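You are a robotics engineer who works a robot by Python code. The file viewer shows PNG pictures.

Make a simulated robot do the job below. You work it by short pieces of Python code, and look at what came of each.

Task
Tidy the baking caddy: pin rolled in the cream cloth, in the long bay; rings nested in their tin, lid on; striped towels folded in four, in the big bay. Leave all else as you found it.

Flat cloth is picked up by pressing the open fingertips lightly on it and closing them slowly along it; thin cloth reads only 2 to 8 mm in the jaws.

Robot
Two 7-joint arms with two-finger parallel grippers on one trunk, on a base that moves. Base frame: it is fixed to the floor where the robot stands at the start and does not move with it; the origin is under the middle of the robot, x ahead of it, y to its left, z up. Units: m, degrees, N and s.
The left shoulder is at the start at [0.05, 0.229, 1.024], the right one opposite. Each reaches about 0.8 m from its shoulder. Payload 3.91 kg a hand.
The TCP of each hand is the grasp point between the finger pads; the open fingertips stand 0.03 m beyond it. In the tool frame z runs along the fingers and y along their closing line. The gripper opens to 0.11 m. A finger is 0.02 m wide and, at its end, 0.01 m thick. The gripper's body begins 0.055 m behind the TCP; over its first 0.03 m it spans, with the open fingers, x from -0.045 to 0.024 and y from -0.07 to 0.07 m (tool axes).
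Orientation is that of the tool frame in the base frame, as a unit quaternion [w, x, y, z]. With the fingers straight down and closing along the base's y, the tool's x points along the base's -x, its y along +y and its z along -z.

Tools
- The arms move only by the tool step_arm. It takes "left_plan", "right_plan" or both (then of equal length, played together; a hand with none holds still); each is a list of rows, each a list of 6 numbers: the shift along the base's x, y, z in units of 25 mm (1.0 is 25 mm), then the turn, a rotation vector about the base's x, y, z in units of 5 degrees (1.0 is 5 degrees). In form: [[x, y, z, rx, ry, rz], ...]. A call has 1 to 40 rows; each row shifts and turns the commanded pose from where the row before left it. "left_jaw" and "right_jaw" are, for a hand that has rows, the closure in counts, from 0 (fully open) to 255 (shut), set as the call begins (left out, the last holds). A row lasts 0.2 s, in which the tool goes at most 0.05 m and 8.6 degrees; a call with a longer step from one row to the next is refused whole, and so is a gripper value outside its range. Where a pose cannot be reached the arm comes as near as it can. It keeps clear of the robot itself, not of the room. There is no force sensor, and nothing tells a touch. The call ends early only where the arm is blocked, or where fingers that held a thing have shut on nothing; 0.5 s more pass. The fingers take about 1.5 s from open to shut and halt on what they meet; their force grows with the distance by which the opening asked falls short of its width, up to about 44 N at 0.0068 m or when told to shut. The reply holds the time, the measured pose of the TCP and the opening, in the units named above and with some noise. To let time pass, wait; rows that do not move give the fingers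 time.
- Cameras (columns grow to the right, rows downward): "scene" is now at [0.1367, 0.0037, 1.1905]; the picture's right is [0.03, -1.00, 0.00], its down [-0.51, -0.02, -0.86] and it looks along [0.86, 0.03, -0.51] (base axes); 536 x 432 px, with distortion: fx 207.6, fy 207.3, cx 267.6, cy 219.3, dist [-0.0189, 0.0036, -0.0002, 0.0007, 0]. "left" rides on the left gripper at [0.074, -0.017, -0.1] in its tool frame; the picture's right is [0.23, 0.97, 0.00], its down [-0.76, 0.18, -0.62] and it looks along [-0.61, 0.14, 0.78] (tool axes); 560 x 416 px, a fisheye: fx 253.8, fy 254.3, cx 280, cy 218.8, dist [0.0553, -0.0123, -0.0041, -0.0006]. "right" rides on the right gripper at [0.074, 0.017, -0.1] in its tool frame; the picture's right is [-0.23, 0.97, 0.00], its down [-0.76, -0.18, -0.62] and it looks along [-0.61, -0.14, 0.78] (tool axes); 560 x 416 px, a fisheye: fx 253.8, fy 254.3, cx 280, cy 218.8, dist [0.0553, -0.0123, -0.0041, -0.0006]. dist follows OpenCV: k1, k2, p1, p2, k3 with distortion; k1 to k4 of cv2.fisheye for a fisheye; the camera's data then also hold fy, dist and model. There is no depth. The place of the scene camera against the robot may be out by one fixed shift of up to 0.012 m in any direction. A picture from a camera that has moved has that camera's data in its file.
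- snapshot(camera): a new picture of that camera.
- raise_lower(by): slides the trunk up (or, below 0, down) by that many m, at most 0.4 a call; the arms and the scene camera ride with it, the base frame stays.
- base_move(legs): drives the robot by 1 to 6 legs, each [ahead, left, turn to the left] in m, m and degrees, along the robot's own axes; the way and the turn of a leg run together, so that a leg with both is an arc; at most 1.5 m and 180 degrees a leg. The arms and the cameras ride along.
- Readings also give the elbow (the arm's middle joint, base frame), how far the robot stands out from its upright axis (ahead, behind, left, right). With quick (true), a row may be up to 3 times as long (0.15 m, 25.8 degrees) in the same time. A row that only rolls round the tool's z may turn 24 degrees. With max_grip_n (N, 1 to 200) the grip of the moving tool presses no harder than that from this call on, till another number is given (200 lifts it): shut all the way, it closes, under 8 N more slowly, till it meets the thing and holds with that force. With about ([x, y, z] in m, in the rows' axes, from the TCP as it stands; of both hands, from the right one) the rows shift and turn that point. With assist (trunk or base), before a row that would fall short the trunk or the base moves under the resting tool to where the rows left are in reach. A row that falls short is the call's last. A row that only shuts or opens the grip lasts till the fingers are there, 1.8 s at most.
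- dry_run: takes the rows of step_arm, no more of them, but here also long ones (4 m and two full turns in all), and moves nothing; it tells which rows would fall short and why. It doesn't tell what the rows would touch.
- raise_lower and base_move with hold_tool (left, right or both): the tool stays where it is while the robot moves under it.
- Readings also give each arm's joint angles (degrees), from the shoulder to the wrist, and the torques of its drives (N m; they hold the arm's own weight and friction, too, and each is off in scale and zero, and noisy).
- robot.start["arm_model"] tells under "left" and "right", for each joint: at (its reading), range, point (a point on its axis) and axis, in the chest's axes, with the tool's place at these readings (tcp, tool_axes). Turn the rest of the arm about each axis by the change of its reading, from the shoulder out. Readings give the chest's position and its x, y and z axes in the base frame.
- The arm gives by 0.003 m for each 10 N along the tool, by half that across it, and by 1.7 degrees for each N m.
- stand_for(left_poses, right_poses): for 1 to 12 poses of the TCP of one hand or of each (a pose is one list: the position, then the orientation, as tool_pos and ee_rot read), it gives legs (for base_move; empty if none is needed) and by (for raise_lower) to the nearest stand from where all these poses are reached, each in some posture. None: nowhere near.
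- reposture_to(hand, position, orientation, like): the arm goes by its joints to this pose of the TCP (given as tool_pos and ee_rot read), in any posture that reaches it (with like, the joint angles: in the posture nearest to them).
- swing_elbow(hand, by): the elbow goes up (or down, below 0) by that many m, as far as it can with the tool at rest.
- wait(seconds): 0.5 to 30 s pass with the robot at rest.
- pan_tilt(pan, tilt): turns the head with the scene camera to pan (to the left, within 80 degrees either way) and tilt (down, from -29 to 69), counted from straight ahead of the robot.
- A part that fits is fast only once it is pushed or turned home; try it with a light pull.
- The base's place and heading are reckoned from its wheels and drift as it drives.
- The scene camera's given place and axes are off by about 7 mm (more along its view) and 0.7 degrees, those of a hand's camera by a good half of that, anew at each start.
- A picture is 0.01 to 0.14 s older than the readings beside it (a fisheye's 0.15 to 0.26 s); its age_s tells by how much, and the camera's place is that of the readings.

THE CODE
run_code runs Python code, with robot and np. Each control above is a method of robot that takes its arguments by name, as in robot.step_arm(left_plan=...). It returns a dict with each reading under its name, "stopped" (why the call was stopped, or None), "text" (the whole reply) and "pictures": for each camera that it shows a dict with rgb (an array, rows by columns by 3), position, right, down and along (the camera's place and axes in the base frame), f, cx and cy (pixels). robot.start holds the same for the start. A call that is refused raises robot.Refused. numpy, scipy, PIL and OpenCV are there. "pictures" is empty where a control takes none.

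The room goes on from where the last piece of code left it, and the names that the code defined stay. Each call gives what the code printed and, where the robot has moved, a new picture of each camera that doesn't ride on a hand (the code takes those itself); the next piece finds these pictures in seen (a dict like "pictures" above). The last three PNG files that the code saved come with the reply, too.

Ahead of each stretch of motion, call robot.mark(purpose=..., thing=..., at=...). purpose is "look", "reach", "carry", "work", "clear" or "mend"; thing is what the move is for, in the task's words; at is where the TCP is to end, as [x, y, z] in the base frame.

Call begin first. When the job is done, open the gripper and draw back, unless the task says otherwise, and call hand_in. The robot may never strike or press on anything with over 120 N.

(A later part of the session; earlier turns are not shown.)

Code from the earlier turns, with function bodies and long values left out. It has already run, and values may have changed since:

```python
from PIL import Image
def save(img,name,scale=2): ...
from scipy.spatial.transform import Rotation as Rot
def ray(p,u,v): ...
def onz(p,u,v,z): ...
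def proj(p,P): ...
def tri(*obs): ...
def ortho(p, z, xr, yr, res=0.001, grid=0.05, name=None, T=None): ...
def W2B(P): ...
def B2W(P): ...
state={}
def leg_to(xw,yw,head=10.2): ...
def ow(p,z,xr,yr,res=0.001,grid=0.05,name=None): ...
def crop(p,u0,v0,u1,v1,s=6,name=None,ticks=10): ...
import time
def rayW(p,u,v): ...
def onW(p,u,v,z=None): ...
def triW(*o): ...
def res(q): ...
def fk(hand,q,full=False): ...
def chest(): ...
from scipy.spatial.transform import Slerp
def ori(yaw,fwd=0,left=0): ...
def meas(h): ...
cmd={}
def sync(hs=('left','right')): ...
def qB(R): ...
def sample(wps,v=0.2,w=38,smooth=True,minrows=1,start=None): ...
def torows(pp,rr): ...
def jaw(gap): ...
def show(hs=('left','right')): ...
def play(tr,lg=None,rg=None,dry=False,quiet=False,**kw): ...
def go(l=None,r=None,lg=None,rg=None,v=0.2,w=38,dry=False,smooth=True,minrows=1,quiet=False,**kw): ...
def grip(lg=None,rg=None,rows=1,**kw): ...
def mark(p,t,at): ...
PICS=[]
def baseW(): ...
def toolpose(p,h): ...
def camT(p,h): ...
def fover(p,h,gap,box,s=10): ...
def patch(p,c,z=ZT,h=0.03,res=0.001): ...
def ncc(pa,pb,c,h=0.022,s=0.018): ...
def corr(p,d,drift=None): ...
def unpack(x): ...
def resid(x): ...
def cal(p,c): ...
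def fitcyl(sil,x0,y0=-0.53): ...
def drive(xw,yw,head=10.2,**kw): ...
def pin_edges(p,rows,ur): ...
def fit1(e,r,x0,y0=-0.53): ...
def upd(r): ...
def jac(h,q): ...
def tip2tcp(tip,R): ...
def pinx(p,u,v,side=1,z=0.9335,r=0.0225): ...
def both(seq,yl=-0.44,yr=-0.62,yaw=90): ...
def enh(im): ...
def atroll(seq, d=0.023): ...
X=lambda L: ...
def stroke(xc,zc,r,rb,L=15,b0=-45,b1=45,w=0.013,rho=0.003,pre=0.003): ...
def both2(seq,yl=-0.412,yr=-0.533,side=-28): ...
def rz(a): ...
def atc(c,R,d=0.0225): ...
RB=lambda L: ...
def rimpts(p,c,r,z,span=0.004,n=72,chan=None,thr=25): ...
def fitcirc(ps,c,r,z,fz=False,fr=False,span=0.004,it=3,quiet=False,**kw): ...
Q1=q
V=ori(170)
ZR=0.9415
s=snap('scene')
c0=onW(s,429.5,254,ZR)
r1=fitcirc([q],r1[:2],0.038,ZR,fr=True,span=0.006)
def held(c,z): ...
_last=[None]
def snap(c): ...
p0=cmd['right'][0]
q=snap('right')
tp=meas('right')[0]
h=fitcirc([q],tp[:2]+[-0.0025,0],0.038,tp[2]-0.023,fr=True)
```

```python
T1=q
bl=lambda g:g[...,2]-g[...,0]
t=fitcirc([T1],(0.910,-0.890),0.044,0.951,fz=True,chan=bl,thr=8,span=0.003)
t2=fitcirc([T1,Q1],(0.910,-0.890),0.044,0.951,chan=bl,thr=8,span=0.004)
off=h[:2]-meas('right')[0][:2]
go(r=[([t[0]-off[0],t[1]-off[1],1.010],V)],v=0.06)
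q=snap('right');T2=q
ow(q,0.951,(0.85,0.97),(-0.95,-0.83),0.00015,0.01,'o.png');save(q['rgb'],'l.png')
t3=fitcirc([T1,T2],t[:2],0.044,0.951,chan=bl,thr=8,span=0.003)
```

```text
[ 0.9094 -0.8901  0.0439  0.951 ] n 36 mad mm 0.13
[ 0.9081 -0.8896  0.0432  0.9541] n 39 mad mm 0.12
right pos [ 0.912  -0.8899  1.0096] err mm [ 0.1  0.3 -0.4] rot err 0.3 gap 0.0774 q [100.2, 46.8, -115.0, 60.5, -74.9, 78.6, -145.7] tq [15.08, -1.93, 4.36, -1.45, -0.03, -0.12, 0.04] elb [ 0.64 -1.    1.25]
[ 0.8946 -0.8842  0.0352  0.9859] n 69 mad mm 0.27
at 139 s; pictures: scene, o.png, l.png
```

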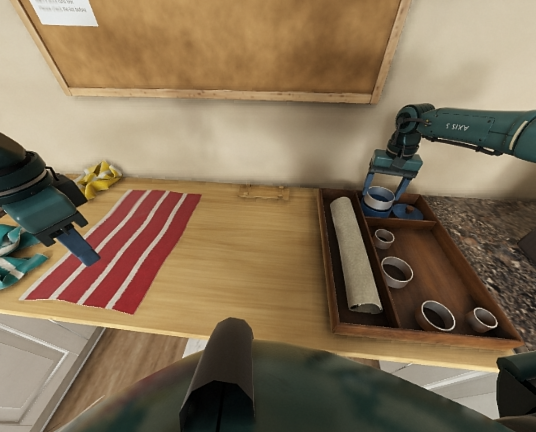

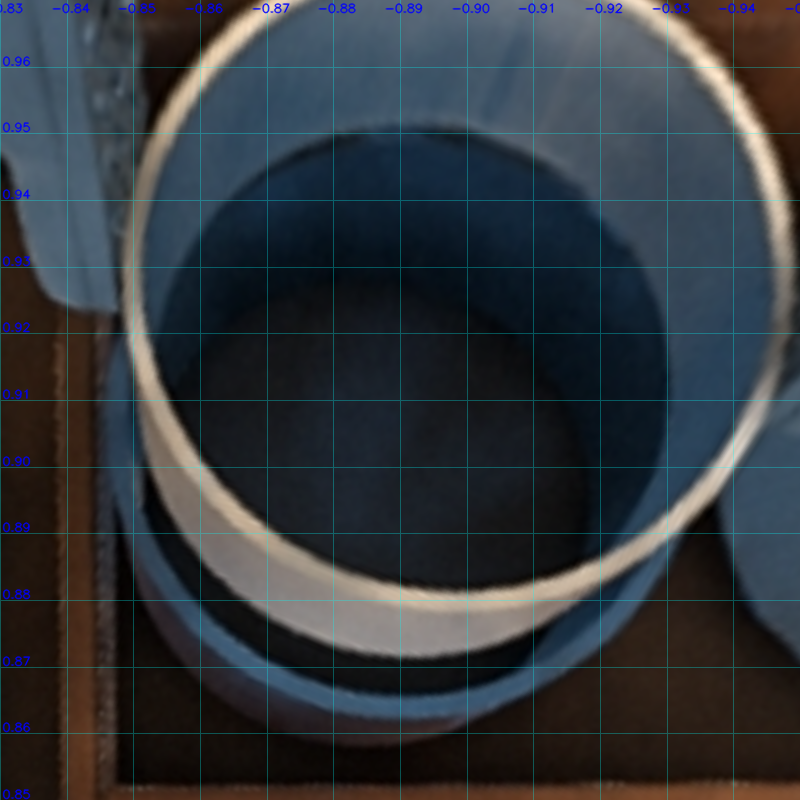

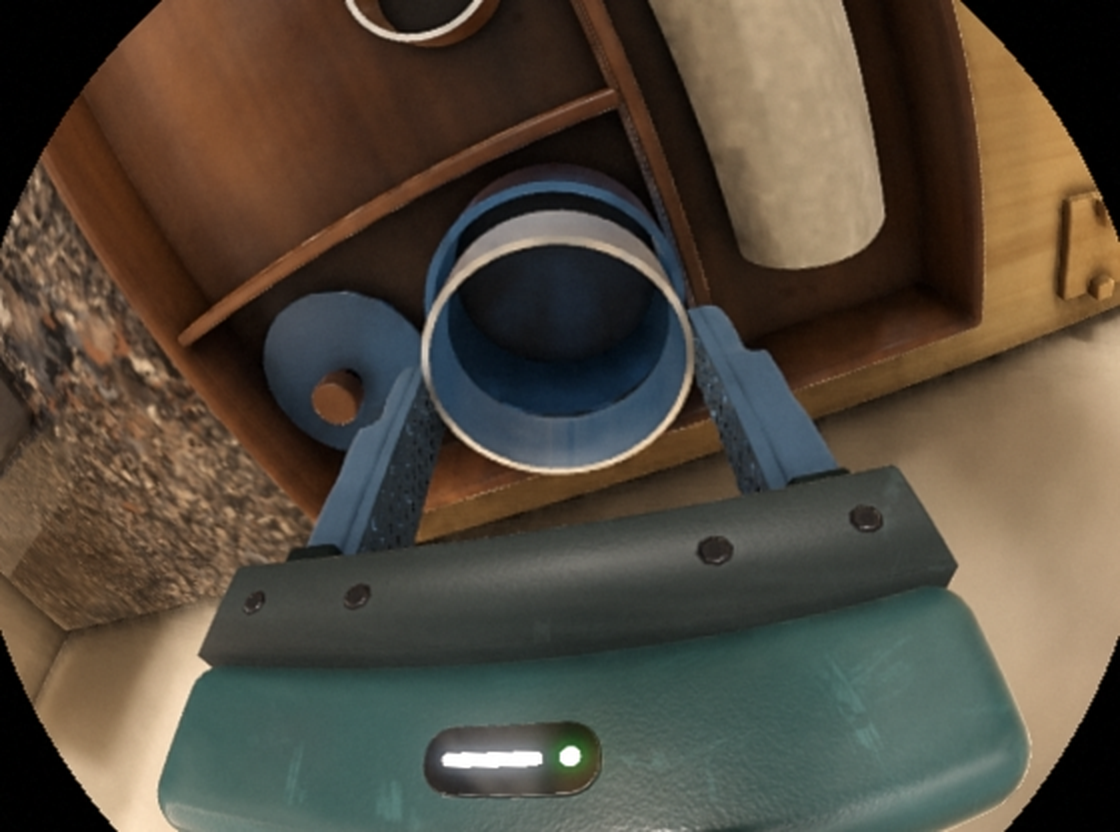

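```python
TIN=np.array([0.908,-0.890])
go(r=[([TIN[0]-off[0],TIN[1]-off[1],1.003],V),([TIN[0]-off[0],TIN[1]-off[1],0.9845],V)],v=0.04)
a=snap('right')
mark('clear','largest ring',[0.89,-0.89,1.02])
grip(rg=0.086)
q=snap('right');save(np.vstack([a['rgb'],q['rgb']]),'l.png')
fitcirc([q],TIN,0.038,0.944,fr=True)
```

```text
right pos [ 0.9104 -0.8896  0.9881] err mm [-0.2  0.4  3.6] rot err 0.2 gap 0.0776 q [97.7, 46.8, -114.9, 60.6, -75.5, 76.0, -145.4] tq [11.4, -2.13, 3.14, -1.31, 0.0, -0.32, 0.0] elb [ 0.64 -0.99  1.25]
right pos [ 0.9107 -0.8893  0.988 ] err mm [0.1 0.7 3.5] rot err 0.4 gap 0.0852 q [97.8, 46.9, -114.9, 60.9, -75.6, 75.8, -145.3] tq [11.64, -1.06, 2.54, -0.86, 0.15, -0.09, 0.07] elb [ 0.64 -1.    1.25]
[ 0.9065 -0.8893  0.038   0.9496] n 40 mad mm 0.22
at 141 s; pictures: scene, l.png
```

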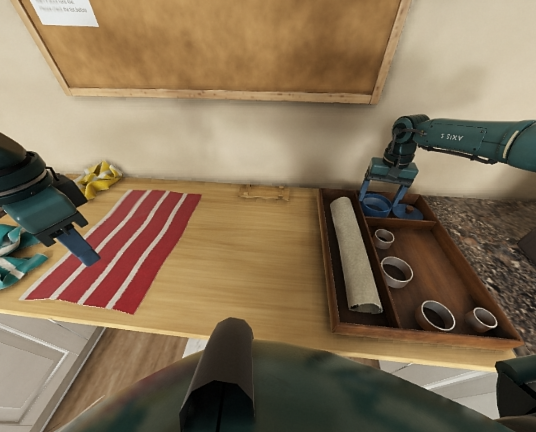

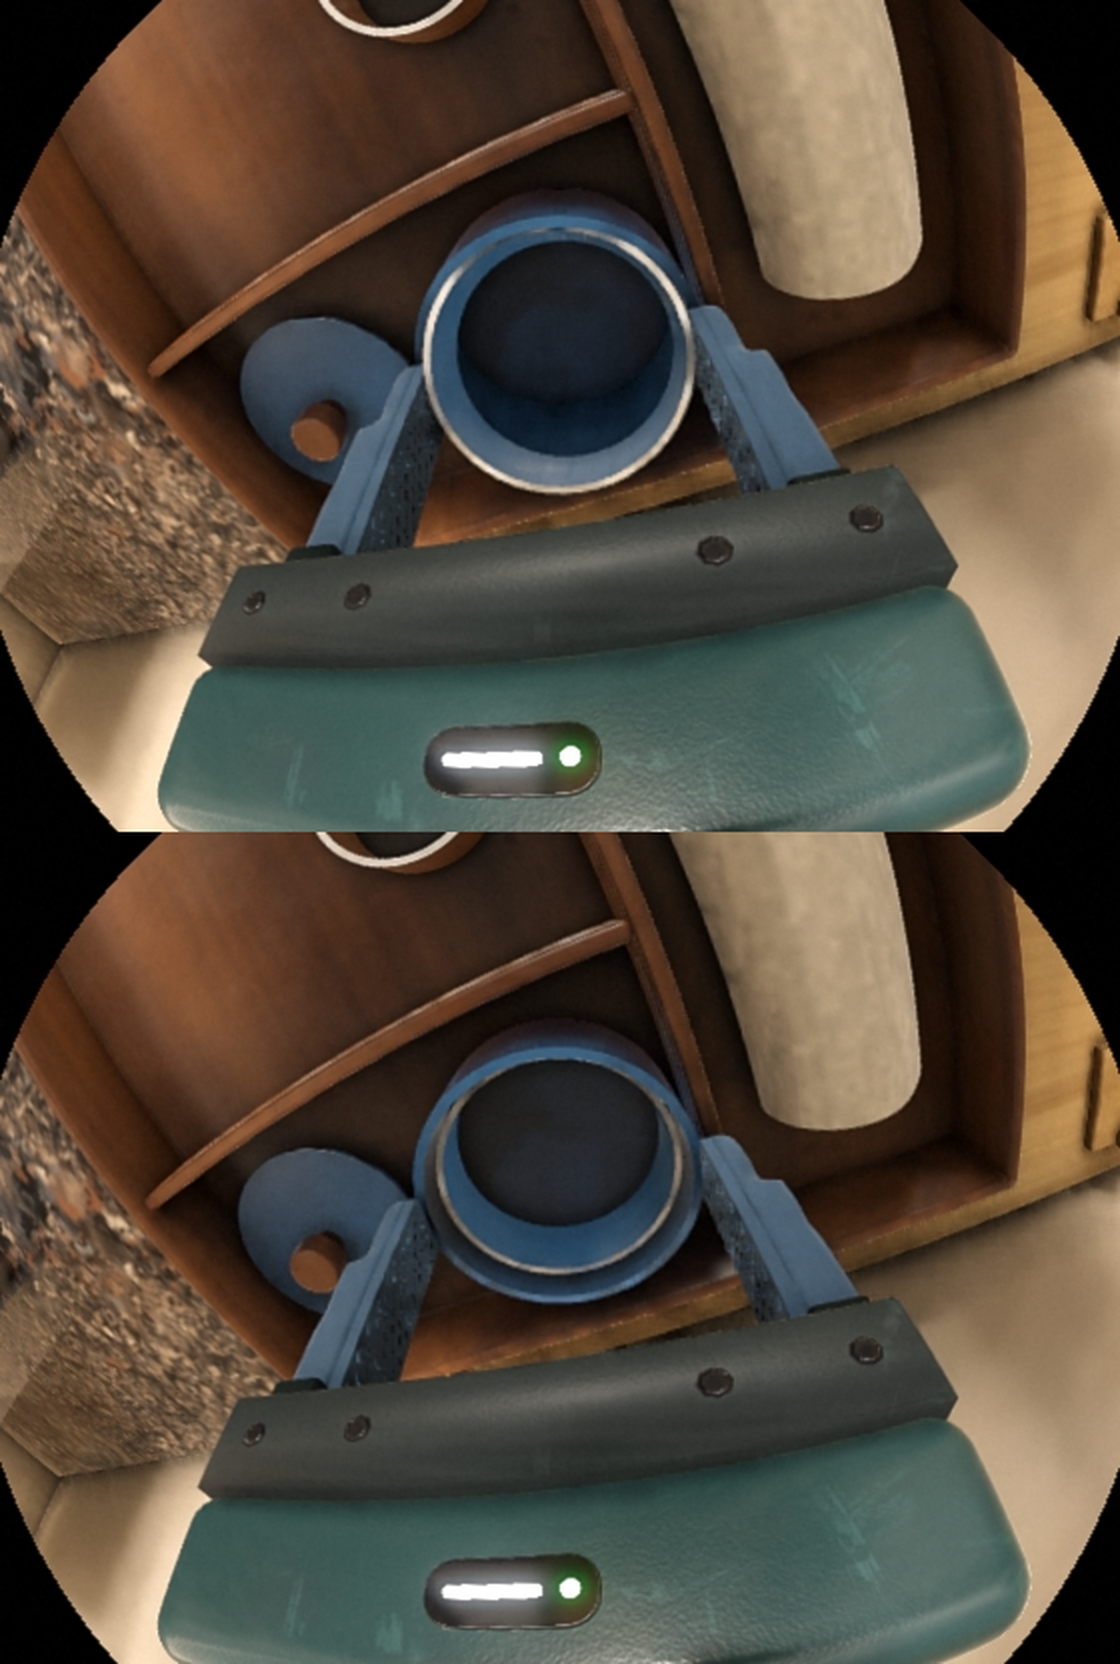

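```python
a=ow(q,0.945,(0.85,0.97),(-0.95,-0.83),0.00018,0.01);b=ow(q,0.958,(0.85,0.97),(-0.95,-0.83),0.00018,0.01)
Image.fromarray(np.hstack([a,b])).save('o.png')
red=lambda g:g[...,0]
n1=fitcirc([q],(0.908,-0.890),0.038,0.945,fr=True,chan=red,thr=15,span=0.003)
tt=fitcirc([q],(0.9065,-0.889),0.042,0.958,fz=True,chan=bl,thr=8,span=0.002)
Y=ori(90)
mark('reach','second ring',[0.682,-0.882,0.9635])
p0=cmd['right'][0]
go(r=[(p0+[0,0,0.025],V),([0.85,-0.887,1.025],ori(150)),([0.70,-0.882,1.015],ori(95)),([0.682,-0.882,0.998],Y)],rg=0.08,v=0.17,w=42)
q=snap('right');save(q['rgb'],'l.png')
r2=fitcirc([q],(0.682,-0.882),0.033,ZR,fr=True,span=0.006)
```

```text
[ 0.9088 -0.8893  0.038   0.9471] n 67 mad mm 0.15
[ 0.9086 -0.8893  0.0419  0.958 ] n 42 mad mm 0.06
right pos [ 0.6819 -0.8818  0.9985] err mm [-0.1  0.2  0.5] rot err 0.3 gap 0.08 q [115.0, 80.6, -123.9, 125.0, -92.2, 80.0, -32.9] tq [7.15, -4.97, 4.48, -0.19, 0.18, -0.08, -0.05] elb [ 0.5  -1.12  1.24]
[ 0.6795 -0.8837  0.033   0.9402] n 72 mad mm 0.03
at 144 s; pictures: scene, o.png, l.png
```

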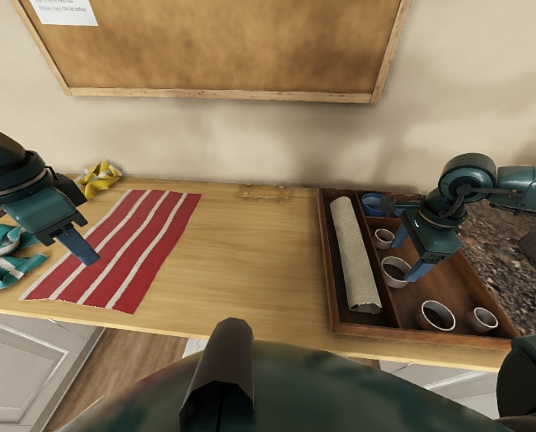

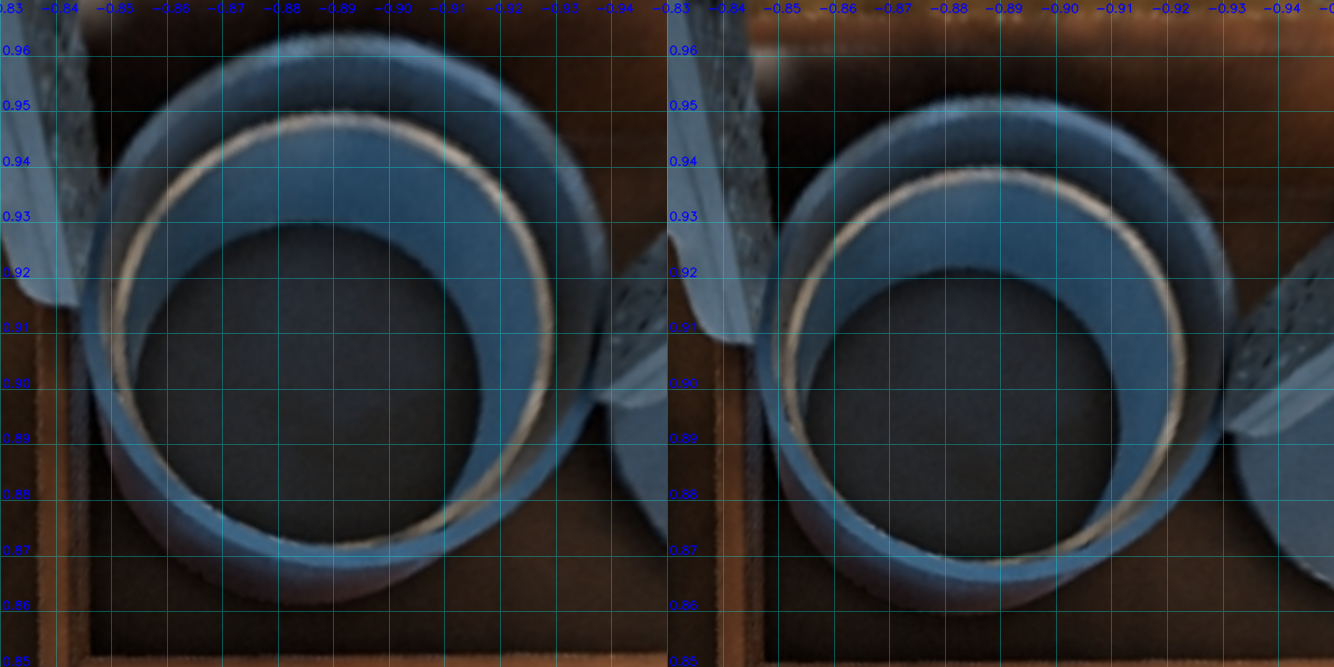

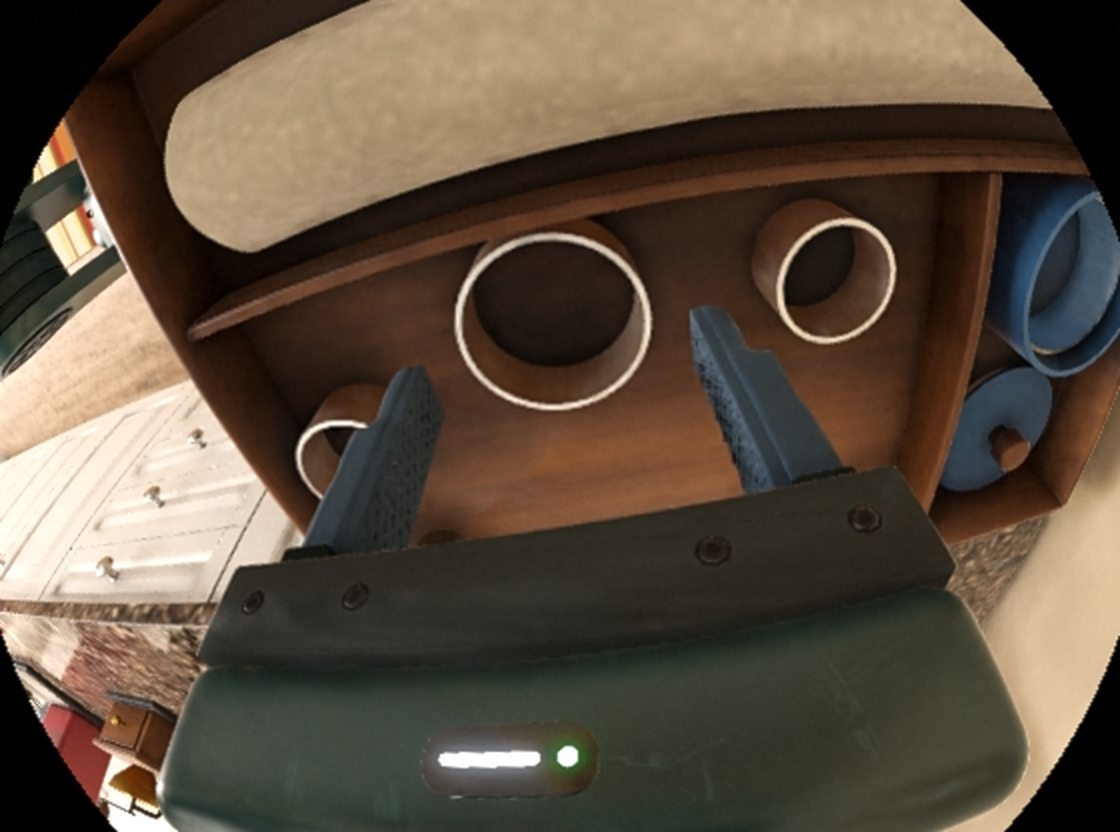

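```python
def pick_ring(x,R,name):
    mark('reach',name,[x[0],x[1],x[3]+0.0225])
    go(r=[([x[0],x[1],0.985],R),([x[0],x[1],x[3]+0.0225],R)],v=0.07,quiet=True)
    grip(rg=0,max_grip_n=7)
    q=snap('right');h=fitcirc([q],x[:2],x[2],x[3],fr=True);o=held(h,h[3]);print('in hand',o.round(4));return o
def to_tin(o,r,R,name,via=None,z=1.022,w=38):
    mark('carry',name,[TIN[0],TIN[1],0.989])
    p0=cmd['right'][0];e=R.apply(o)
    go(r=[(p0+[0,0,0.04],None)]+(via or [])+[([TIN[0]-e[0]-0.03,TIN[1]-e[1],z+0.006],R),([TIN[0]-e[0],TIN[1]-e[1],z],R)],v=0.17,w=w)
    q=snap('right');tp,tR=meas('right');c=tp+tR.apply(o)
    h=fitcirc([q],c[:2],r,c[2],fr=True,chan=red,span=0.002)
    t=fitcirc([q],TIN,0.042,0.958,fr=True,chan=bl,thr=8,span=0.003)
    save(q['rgb'],'l.png');return q,h,t
TIN=np.array([0.9086,-0.8893])
o=pick_ring(r2,Y,'second ring')
q,h,t=to_tin(o,0.033,Y,'second ring')
n=fitcirc([q],t[:2],0.038,t[3]-0.011,fr=True,chan=red,thr=15,span=0.002)
ow(q,0.947,(0.85,0.97),(-0.95,-0.83),0.00018,0.01,'o.png');
```

```text
right pos [ 0.6794 -0.8836  0.963 ] err mm [-0.1  0.1  0.3] rot err 0.3 gap 0.067 q [109.9, 79.8, -126.0, 124.1, -96.5, 74.4, -32.2] tq [7.48, -3.7, 4.74, 0.4, 0.04, -0.12, 0.01] elb [ 0.51 -1.12  1.24]
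[ 0.6794 -0.8835  0.033   0.9405] n 71 mad mm 0.06
in hand [ 0.     -0.0001  0.0225]
right pos [ 0.9086 -0.889   1.0223] err mm [-0.   0.4  0.3] rot err 0.3 gap 0.067 q [102.0, 47.6, -115.1, 62.4, -75.0, 79.5, -64.8] tq [14.33, -2.4, 4.29, -1.42, -0.02, -0.14, 0.05] elb [ 0.63 -1.    1.26]
[ 0.9085 -0.8889  0.033   1.    ] n 67 mad mm 0.04
[ 0.9117 -0.8889  0.042   0.9598] n 35 mad mm 0.09
[ 0.9102 -0.8901  0.038   0.9448] n 44 mad mm 0.07
at 149 s; pictures: scene, l.png, o.png
```

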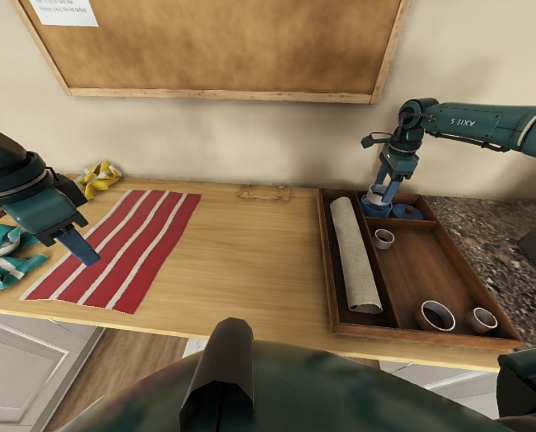

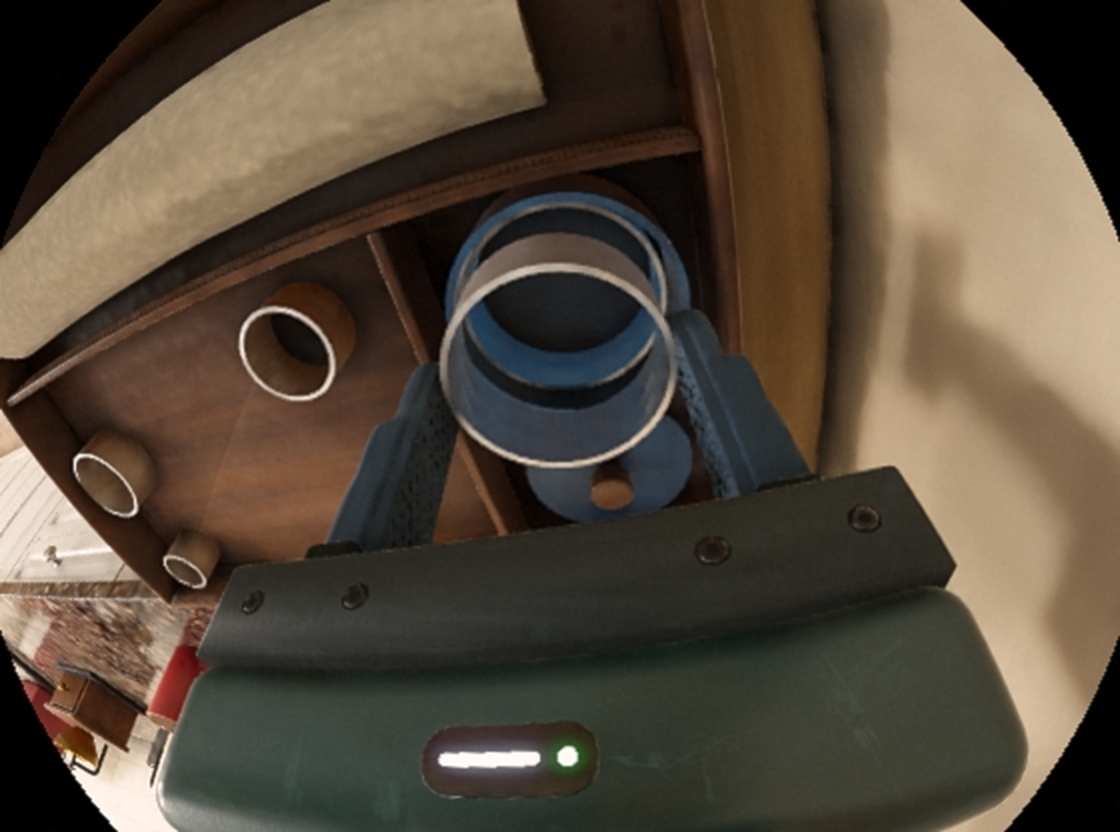

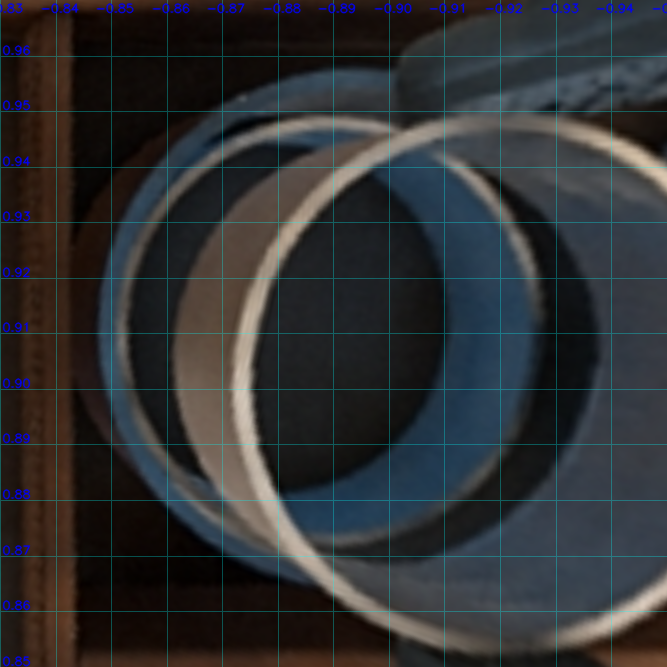

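```python
def set_ring(h,n,R,zt,gap,name):
    tp=meas('right')[0];off=h[:2]-tp[:2];c=n[:2]-off
    go(r=[([c[0],c[1],min(1.008,tp[2])],R),([c[0],c[1],zt],R)],v=[0.06,0.035])
    a=snap('right')
    mark('clear',name,[c[0],c[1],1.02])
    grip(rg=gap,quiet=True)
    q=snap('right');save(np.vstack([a['rgb'],q['rgb']]),'l.png');return q
q=set_ring(h,n,Y,0.989,0.075,'second ring')
n2=fitcirc([q],n[:2],0.033,0.945,fr=True,chan=red,thr=15,span=0.0025)
```

```text
right pos [ 0.91   -0.8901  0.9892] err mm [-0.5  0.1  0.2] rot err 0.3 gap 0.067 q [98.1, 47.1, -115.1, 61.1, -75.5, 75.9, -65.3] tq [14.65, -1.91, 4.57, -1.59, 0.07, -0.21, 0.01] elb [ 0.64 -1.    1.25]
[ 0.9101 -0.8899  0.033   0.9446] n 72 mad mm 0.07
at 152 s; pictures: scene, l.png
```

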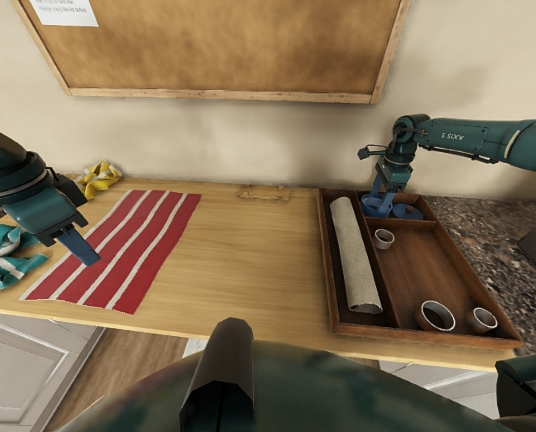

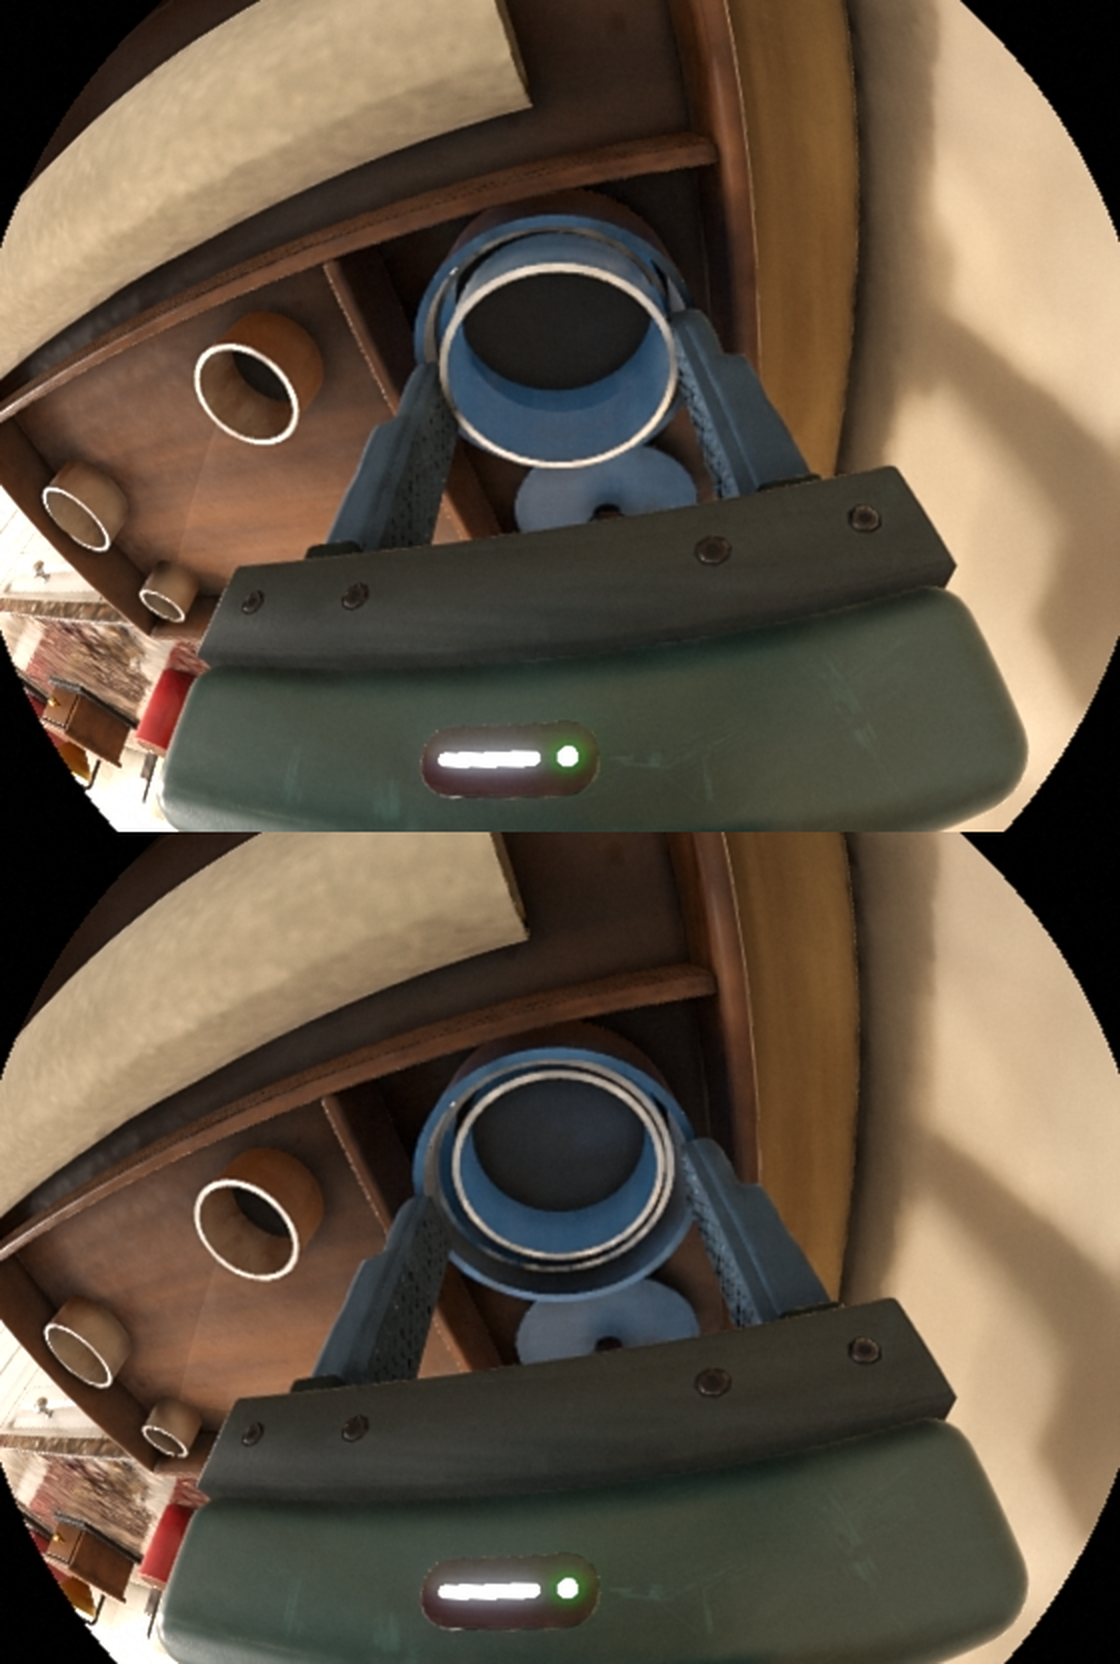

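```python
TIN=n2[:2].copy()
def to_ring(c,r,R,name,mid,gap):
    mark('reach',name,[c[0],c[1],0.963])
    p0,R0=cmd['right']
    Rm=Slerp([0,1],Rot.concatenate([R0,R]))
    w=[(np.array([p0[0],p0[1],1.012]),R0),([p0[0]-0.04,p0[1],1.025],Rm(0.12)),([c[0]+0.025,c[1],1.015],Rm(0.95)),([c[0],c[1],0.998],R)]
    d=go(r=w,dry=True)
    assert 'every row' in d['text']
    go(r=w,rg=gap,v=0.19,w=42)
    q=snap('right');save(q['rgb'],'l.png')
    return fitcirc([q],c,r,ZR-0.001,fr=True,span=0.006)
R3_=ori(160)
r3=to_ring((0.581,-0.929),0.028,R3_,'third ring',None,0.068)
ow(PICS[-1],0.947,(0.52,0.66),(-1.06,-0.86),0.00025,0.01,'o.png');
```

```text
13 rows; every row is in reach
right pos [ 0.5813 -0.9286  0.998 ] err mm [0.3 0.4 0. ] rot err 0.1 gap 0.068 q [111.9, 107.0, -117.9, 142.8, -99.3, 90.9, -109.0] tq [2.2, -4.23, 3.53, 0.91, 0.18, -0.01, 0.09] elb [ 0.38 -1.15  1.19]
[ 0.5789 -0.9298  0.028   0.9387] n 72 mad mm 0.05
at 154 s; pictures: scene, l.png, o.png
```

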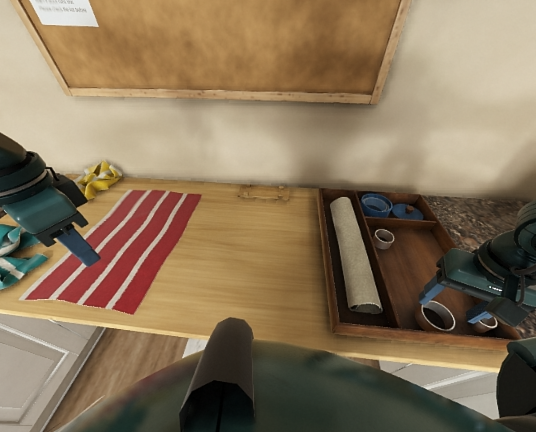

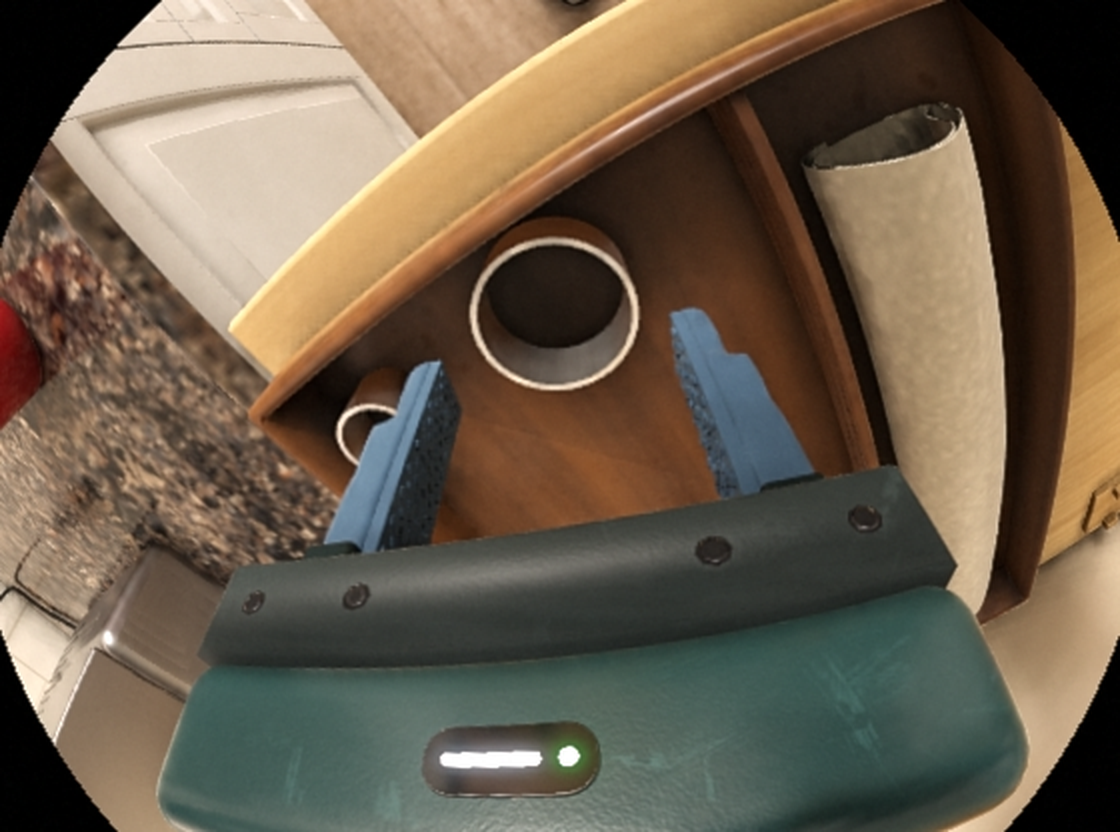

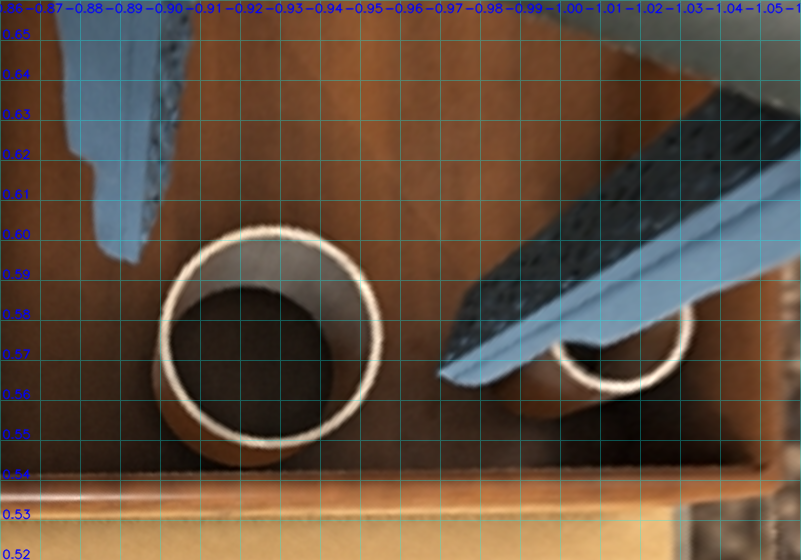

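```python
o=pick_ring(r3,R3_,'third ring')
q,h,t=to_tin(o,0.028,ori(130),'third ring',via=[([0.63,-0.925,1.025],ori(157))])
n=fitcirc([q],TIN,0.033,0.945,fr=True,chan=red,thr=15,span=0.002)
if n is not None and np.linalg.norm(n[:2]-TIN)<0.003 and abs(n[3]-0.945)<0.004:
    q=set_ring(h,n,ori(130),0.9885,0.065,'third ring')
    n3=fitcirc([q],n[:2],0.028,0.945,fr=True,chan=red,thr=15,span=0.0025)
```

```text
right pos [ 0.5789 -0.9304  0.9611] err mm [-0.1 -0.7 -0.1] rot err 0.2 gap 0.0572 q [107.0, 106.3, -123.3, 141.3, -106.2, 83.3, -108.8] tq [2.43, -2.84, 3.73, 1.56, 0.09, -0.04, 0.05] elb [ 0.38 -1.15  1.19]
[ 0.5789 -0.931   0.028   0.9402] n 71 mad mm 0.04
in hand [-0.0003 -0.0005  0.0209]
right pos [ 0.9106 -0.8897  1.0224] err mm [ 0.3 -0.4  0.4] rot err 0.4 gap 0.0572 q [101.2, 47.6, -113.7, 61.7, -75.8, 80.0, -104.8] tq [14.53, -1.79, 4.6, -1.34, -0.01, -0.19, 0.04] elb [ 0.63 -1.    1.26]
[ 0.9107 -0.8905  0.028   1.0016] n 67 mad mm 0.06
[ 0.9146 -0.8897  0.042   0.9581] n 38 mad mm 0.11
[ 0.9091 -0.8896  0.033   0.945 ] n 19 mad mm 0.27
right pos [ 0.9093 -0.8895  0.9889] err mm [ 0.2 -0.6  0.4] rot err 0.3 gap 0.0572 q [97.5, 47.5, -113.8, 61.7, -76.5, 76.2, -104.6] tq [14.32, -2.13, 4.49, -1.65, 0.06, -0.17, 0.01] elb [ 0.64 -1.    1.24]
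[ 0.9094 -0.8905  0.028   0.9447] n 72 mad mm 0.04
at 162 s; pictures: scene, l.png
```

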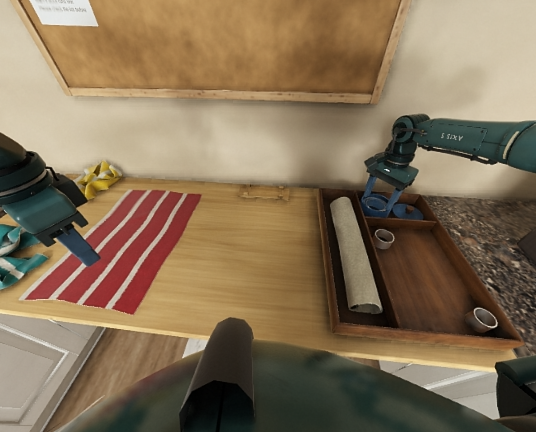

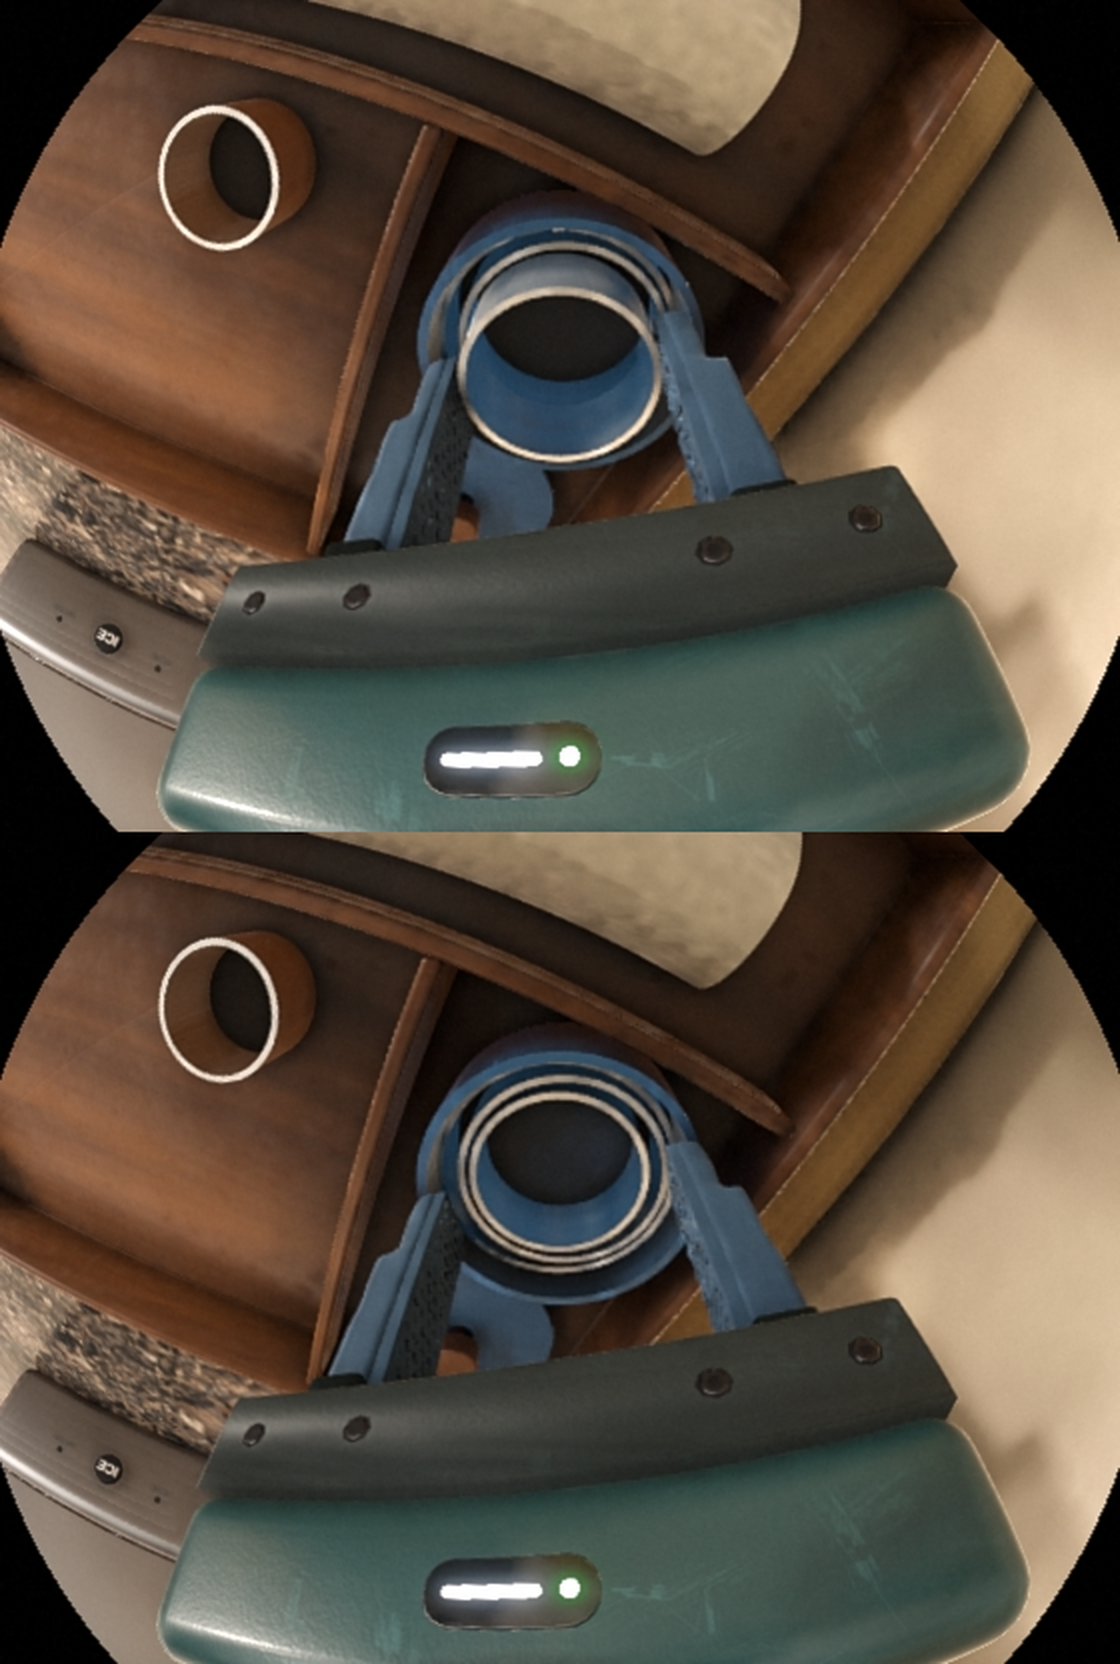

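```python
TIN=n3[:2].copy();R4_=ori(120)
r4=to_ring((0.783,-0.882),0.023,R4_,'fourth ring',None,0.06)
o=pick_ring(r4,R4_,'fourth ring')
q,h,t=to_tin(o,0.023,R4_,'fourth ring')
n=fitcirc([q],TIN,0.028,0.945,fr=True,chan=red,thr=15,span=0.002)
if n is not None and np.linalg.norm(n[:2]-TIN)<0.002 and abs(n[3]-0.945)<0.004:
    q=set_ring(h,n,R4_,0.979,0.053,'fourth ring')
    n4=fitcirc([q],n[:2],0.023,0.945,fr=True,chan=red,thr=15,span=0.0025)
```

```text
6 rows; every row is in reach
right pos [ 0.7834 -0.8821  0.9981] err mm [ 0.4 -0.1  0.1] rot err 0.4 gap 0.0612 q [106.7, 66.9, -117.7, 101.4, -86.2, 76.7, -73.7] tq [10.06, -3.17, 5.36, -0.82, 0.15, -0.01, -0.07] elb [ 0.57 -1.08  1.25]
[ 0.7816 -0.8849  0.023   0.9378] n 72 mad mm 0.04
right pos [ 0.7819 -0.8848  0.9599] err mm [ 0.3  0.1 -0.4] rot err 0.2 gap 0.0472 q [101.9, 66.4, -118.7, 100.2, -88.5, 71.6, -73.8] tq [10.48, -2.33, 5.44, -0.39, 0.08, -0.05, 0.08] elb [ 0.57 -1.08  1.24]
[ 0.7817 -0.8854  0.023   0.9407] n 64 mad mm 0.05
in hand [-0.0004 -0.0004  0.0192]
right pos [ 0.9097 -0.8899  1.0221] err mm [0.1 0.  0.1] rot err 0.2 gap 0.0472 q [101.0, 47.7, -113.5, 61.8, -76.0, 80.3, -94.8] tq [15.09, -1.7, 4.29, -0.66, -0.05, -0.18, 0.07] elb [ 0.63 -1.    1.26]
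[ 0.9095 -0.8907  0.023   1.0026] n 62 mad mm 0.05
[ 0.9092 -0.8895  0.042   0.9588] n 40 mad mm 0.09
[ 0.9093 -0.8909  0.028   0.945 ] n 65 mad mm 0.04
right pos [ 0.9095 -0.8903  0.9792] err mm [ 0.  -0.2  0.2] rot err 0.2 gap 0.0472 q [96.1, 47.1, -113.5, 60.8, -76.7, 75.6, -95.1] tq [14.32, -1.8, 4.68, -1.15, 0.04, -0.07, 0.06] elb [ 0.64 -1.    1.24]
[ 0.9093 -0.8909  0.023   0.9448] n 72 mad mm 0.04
at 171 s; pictures: scene, l.png
```

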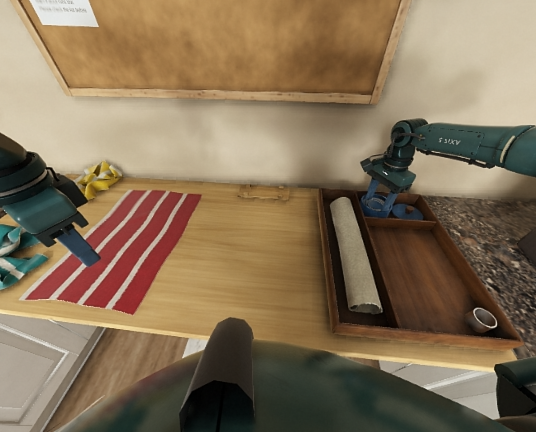

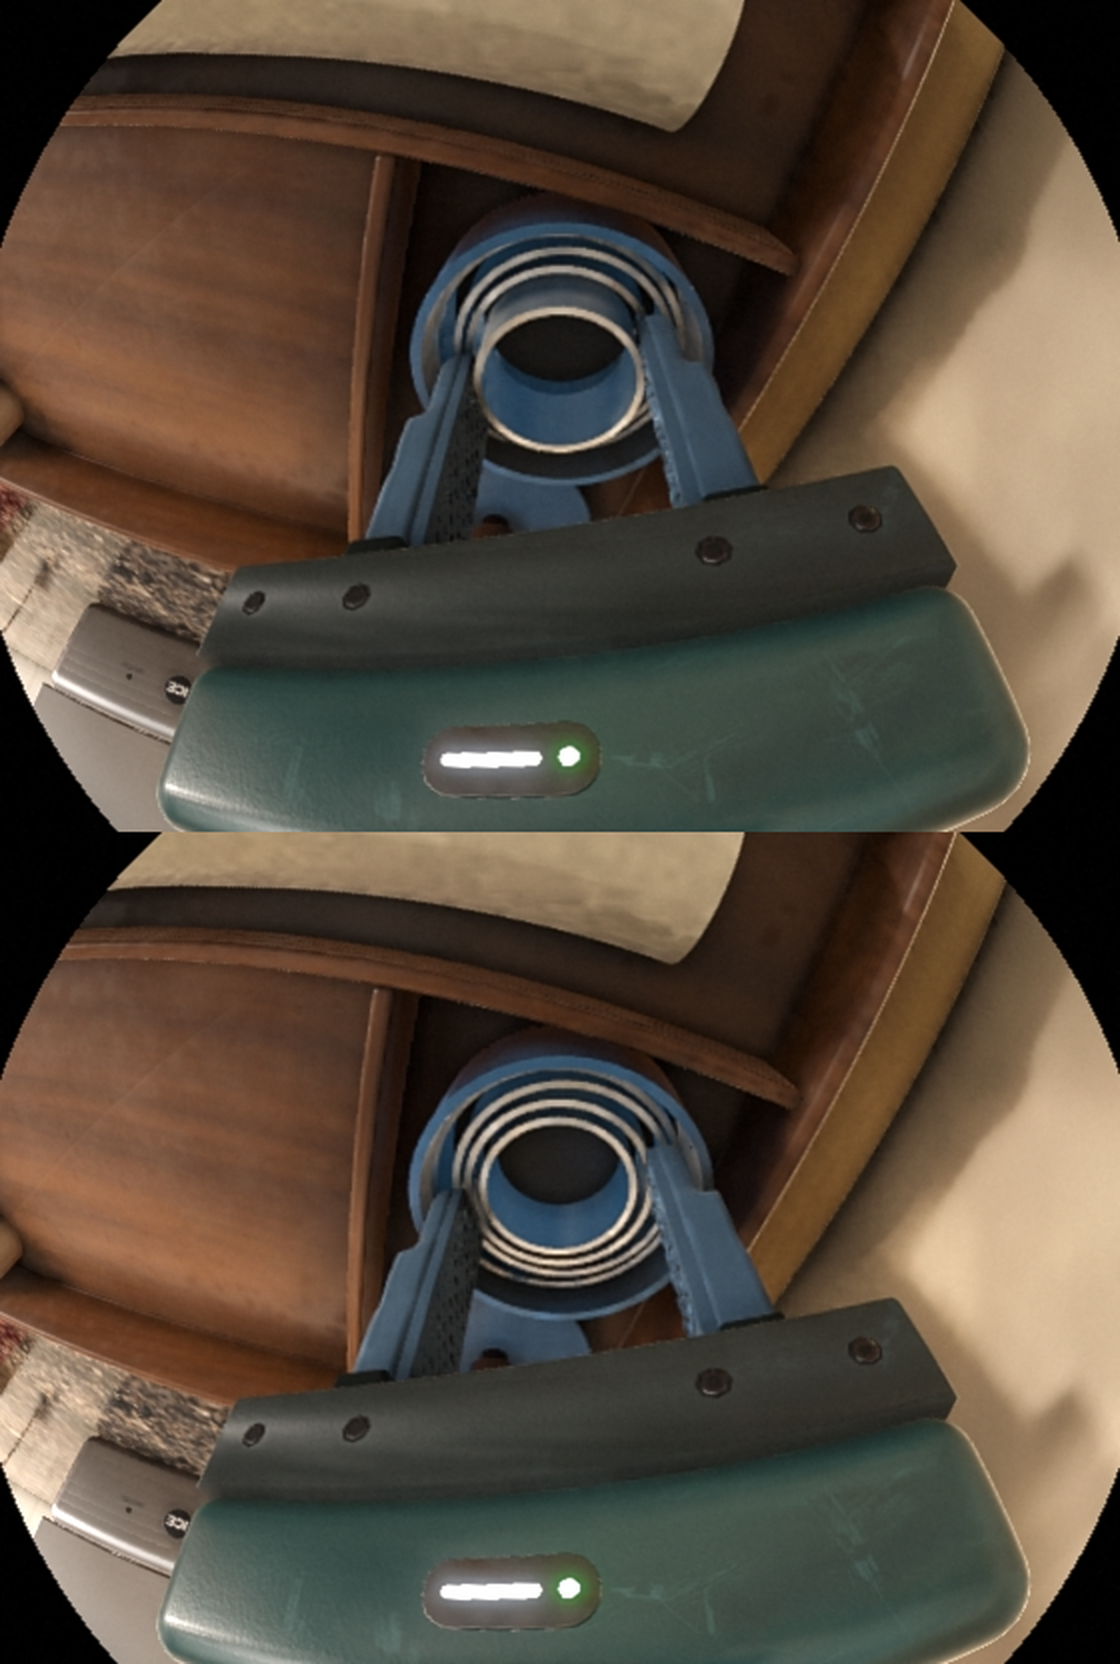

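```python
TIN=n4[:2].copy();R5_=ori(115)
r5=to_ring((0.583,-1.021),0.018,R5_,'smallest ring',None,0.048)
ow(PICS[-1],0.947,(0.52,0.66),(-1.08,-0.94),0.00025,0.01,'o.png');
```

```text
12 rows; every row is in reach
right pos [ 0.5839 -1.0212  0.9984] err mm [ 0.9 -0.2  0.4] rot err 0.3 gap 0.0472 q [112.9, 120.8, -112.4, 132.2, -99.9, 96.0, -88.2] tq [0.19, -5.31, 3.86, 0.38, 0.1, -0.13, -0.02] elb [ 0.31 -1.14  1.16]
[ 0.5832 -1.0219  0.018   0.9397] n 72 mad mm 0.02
at 174 s; pictures: scene, l.png, o.png
```

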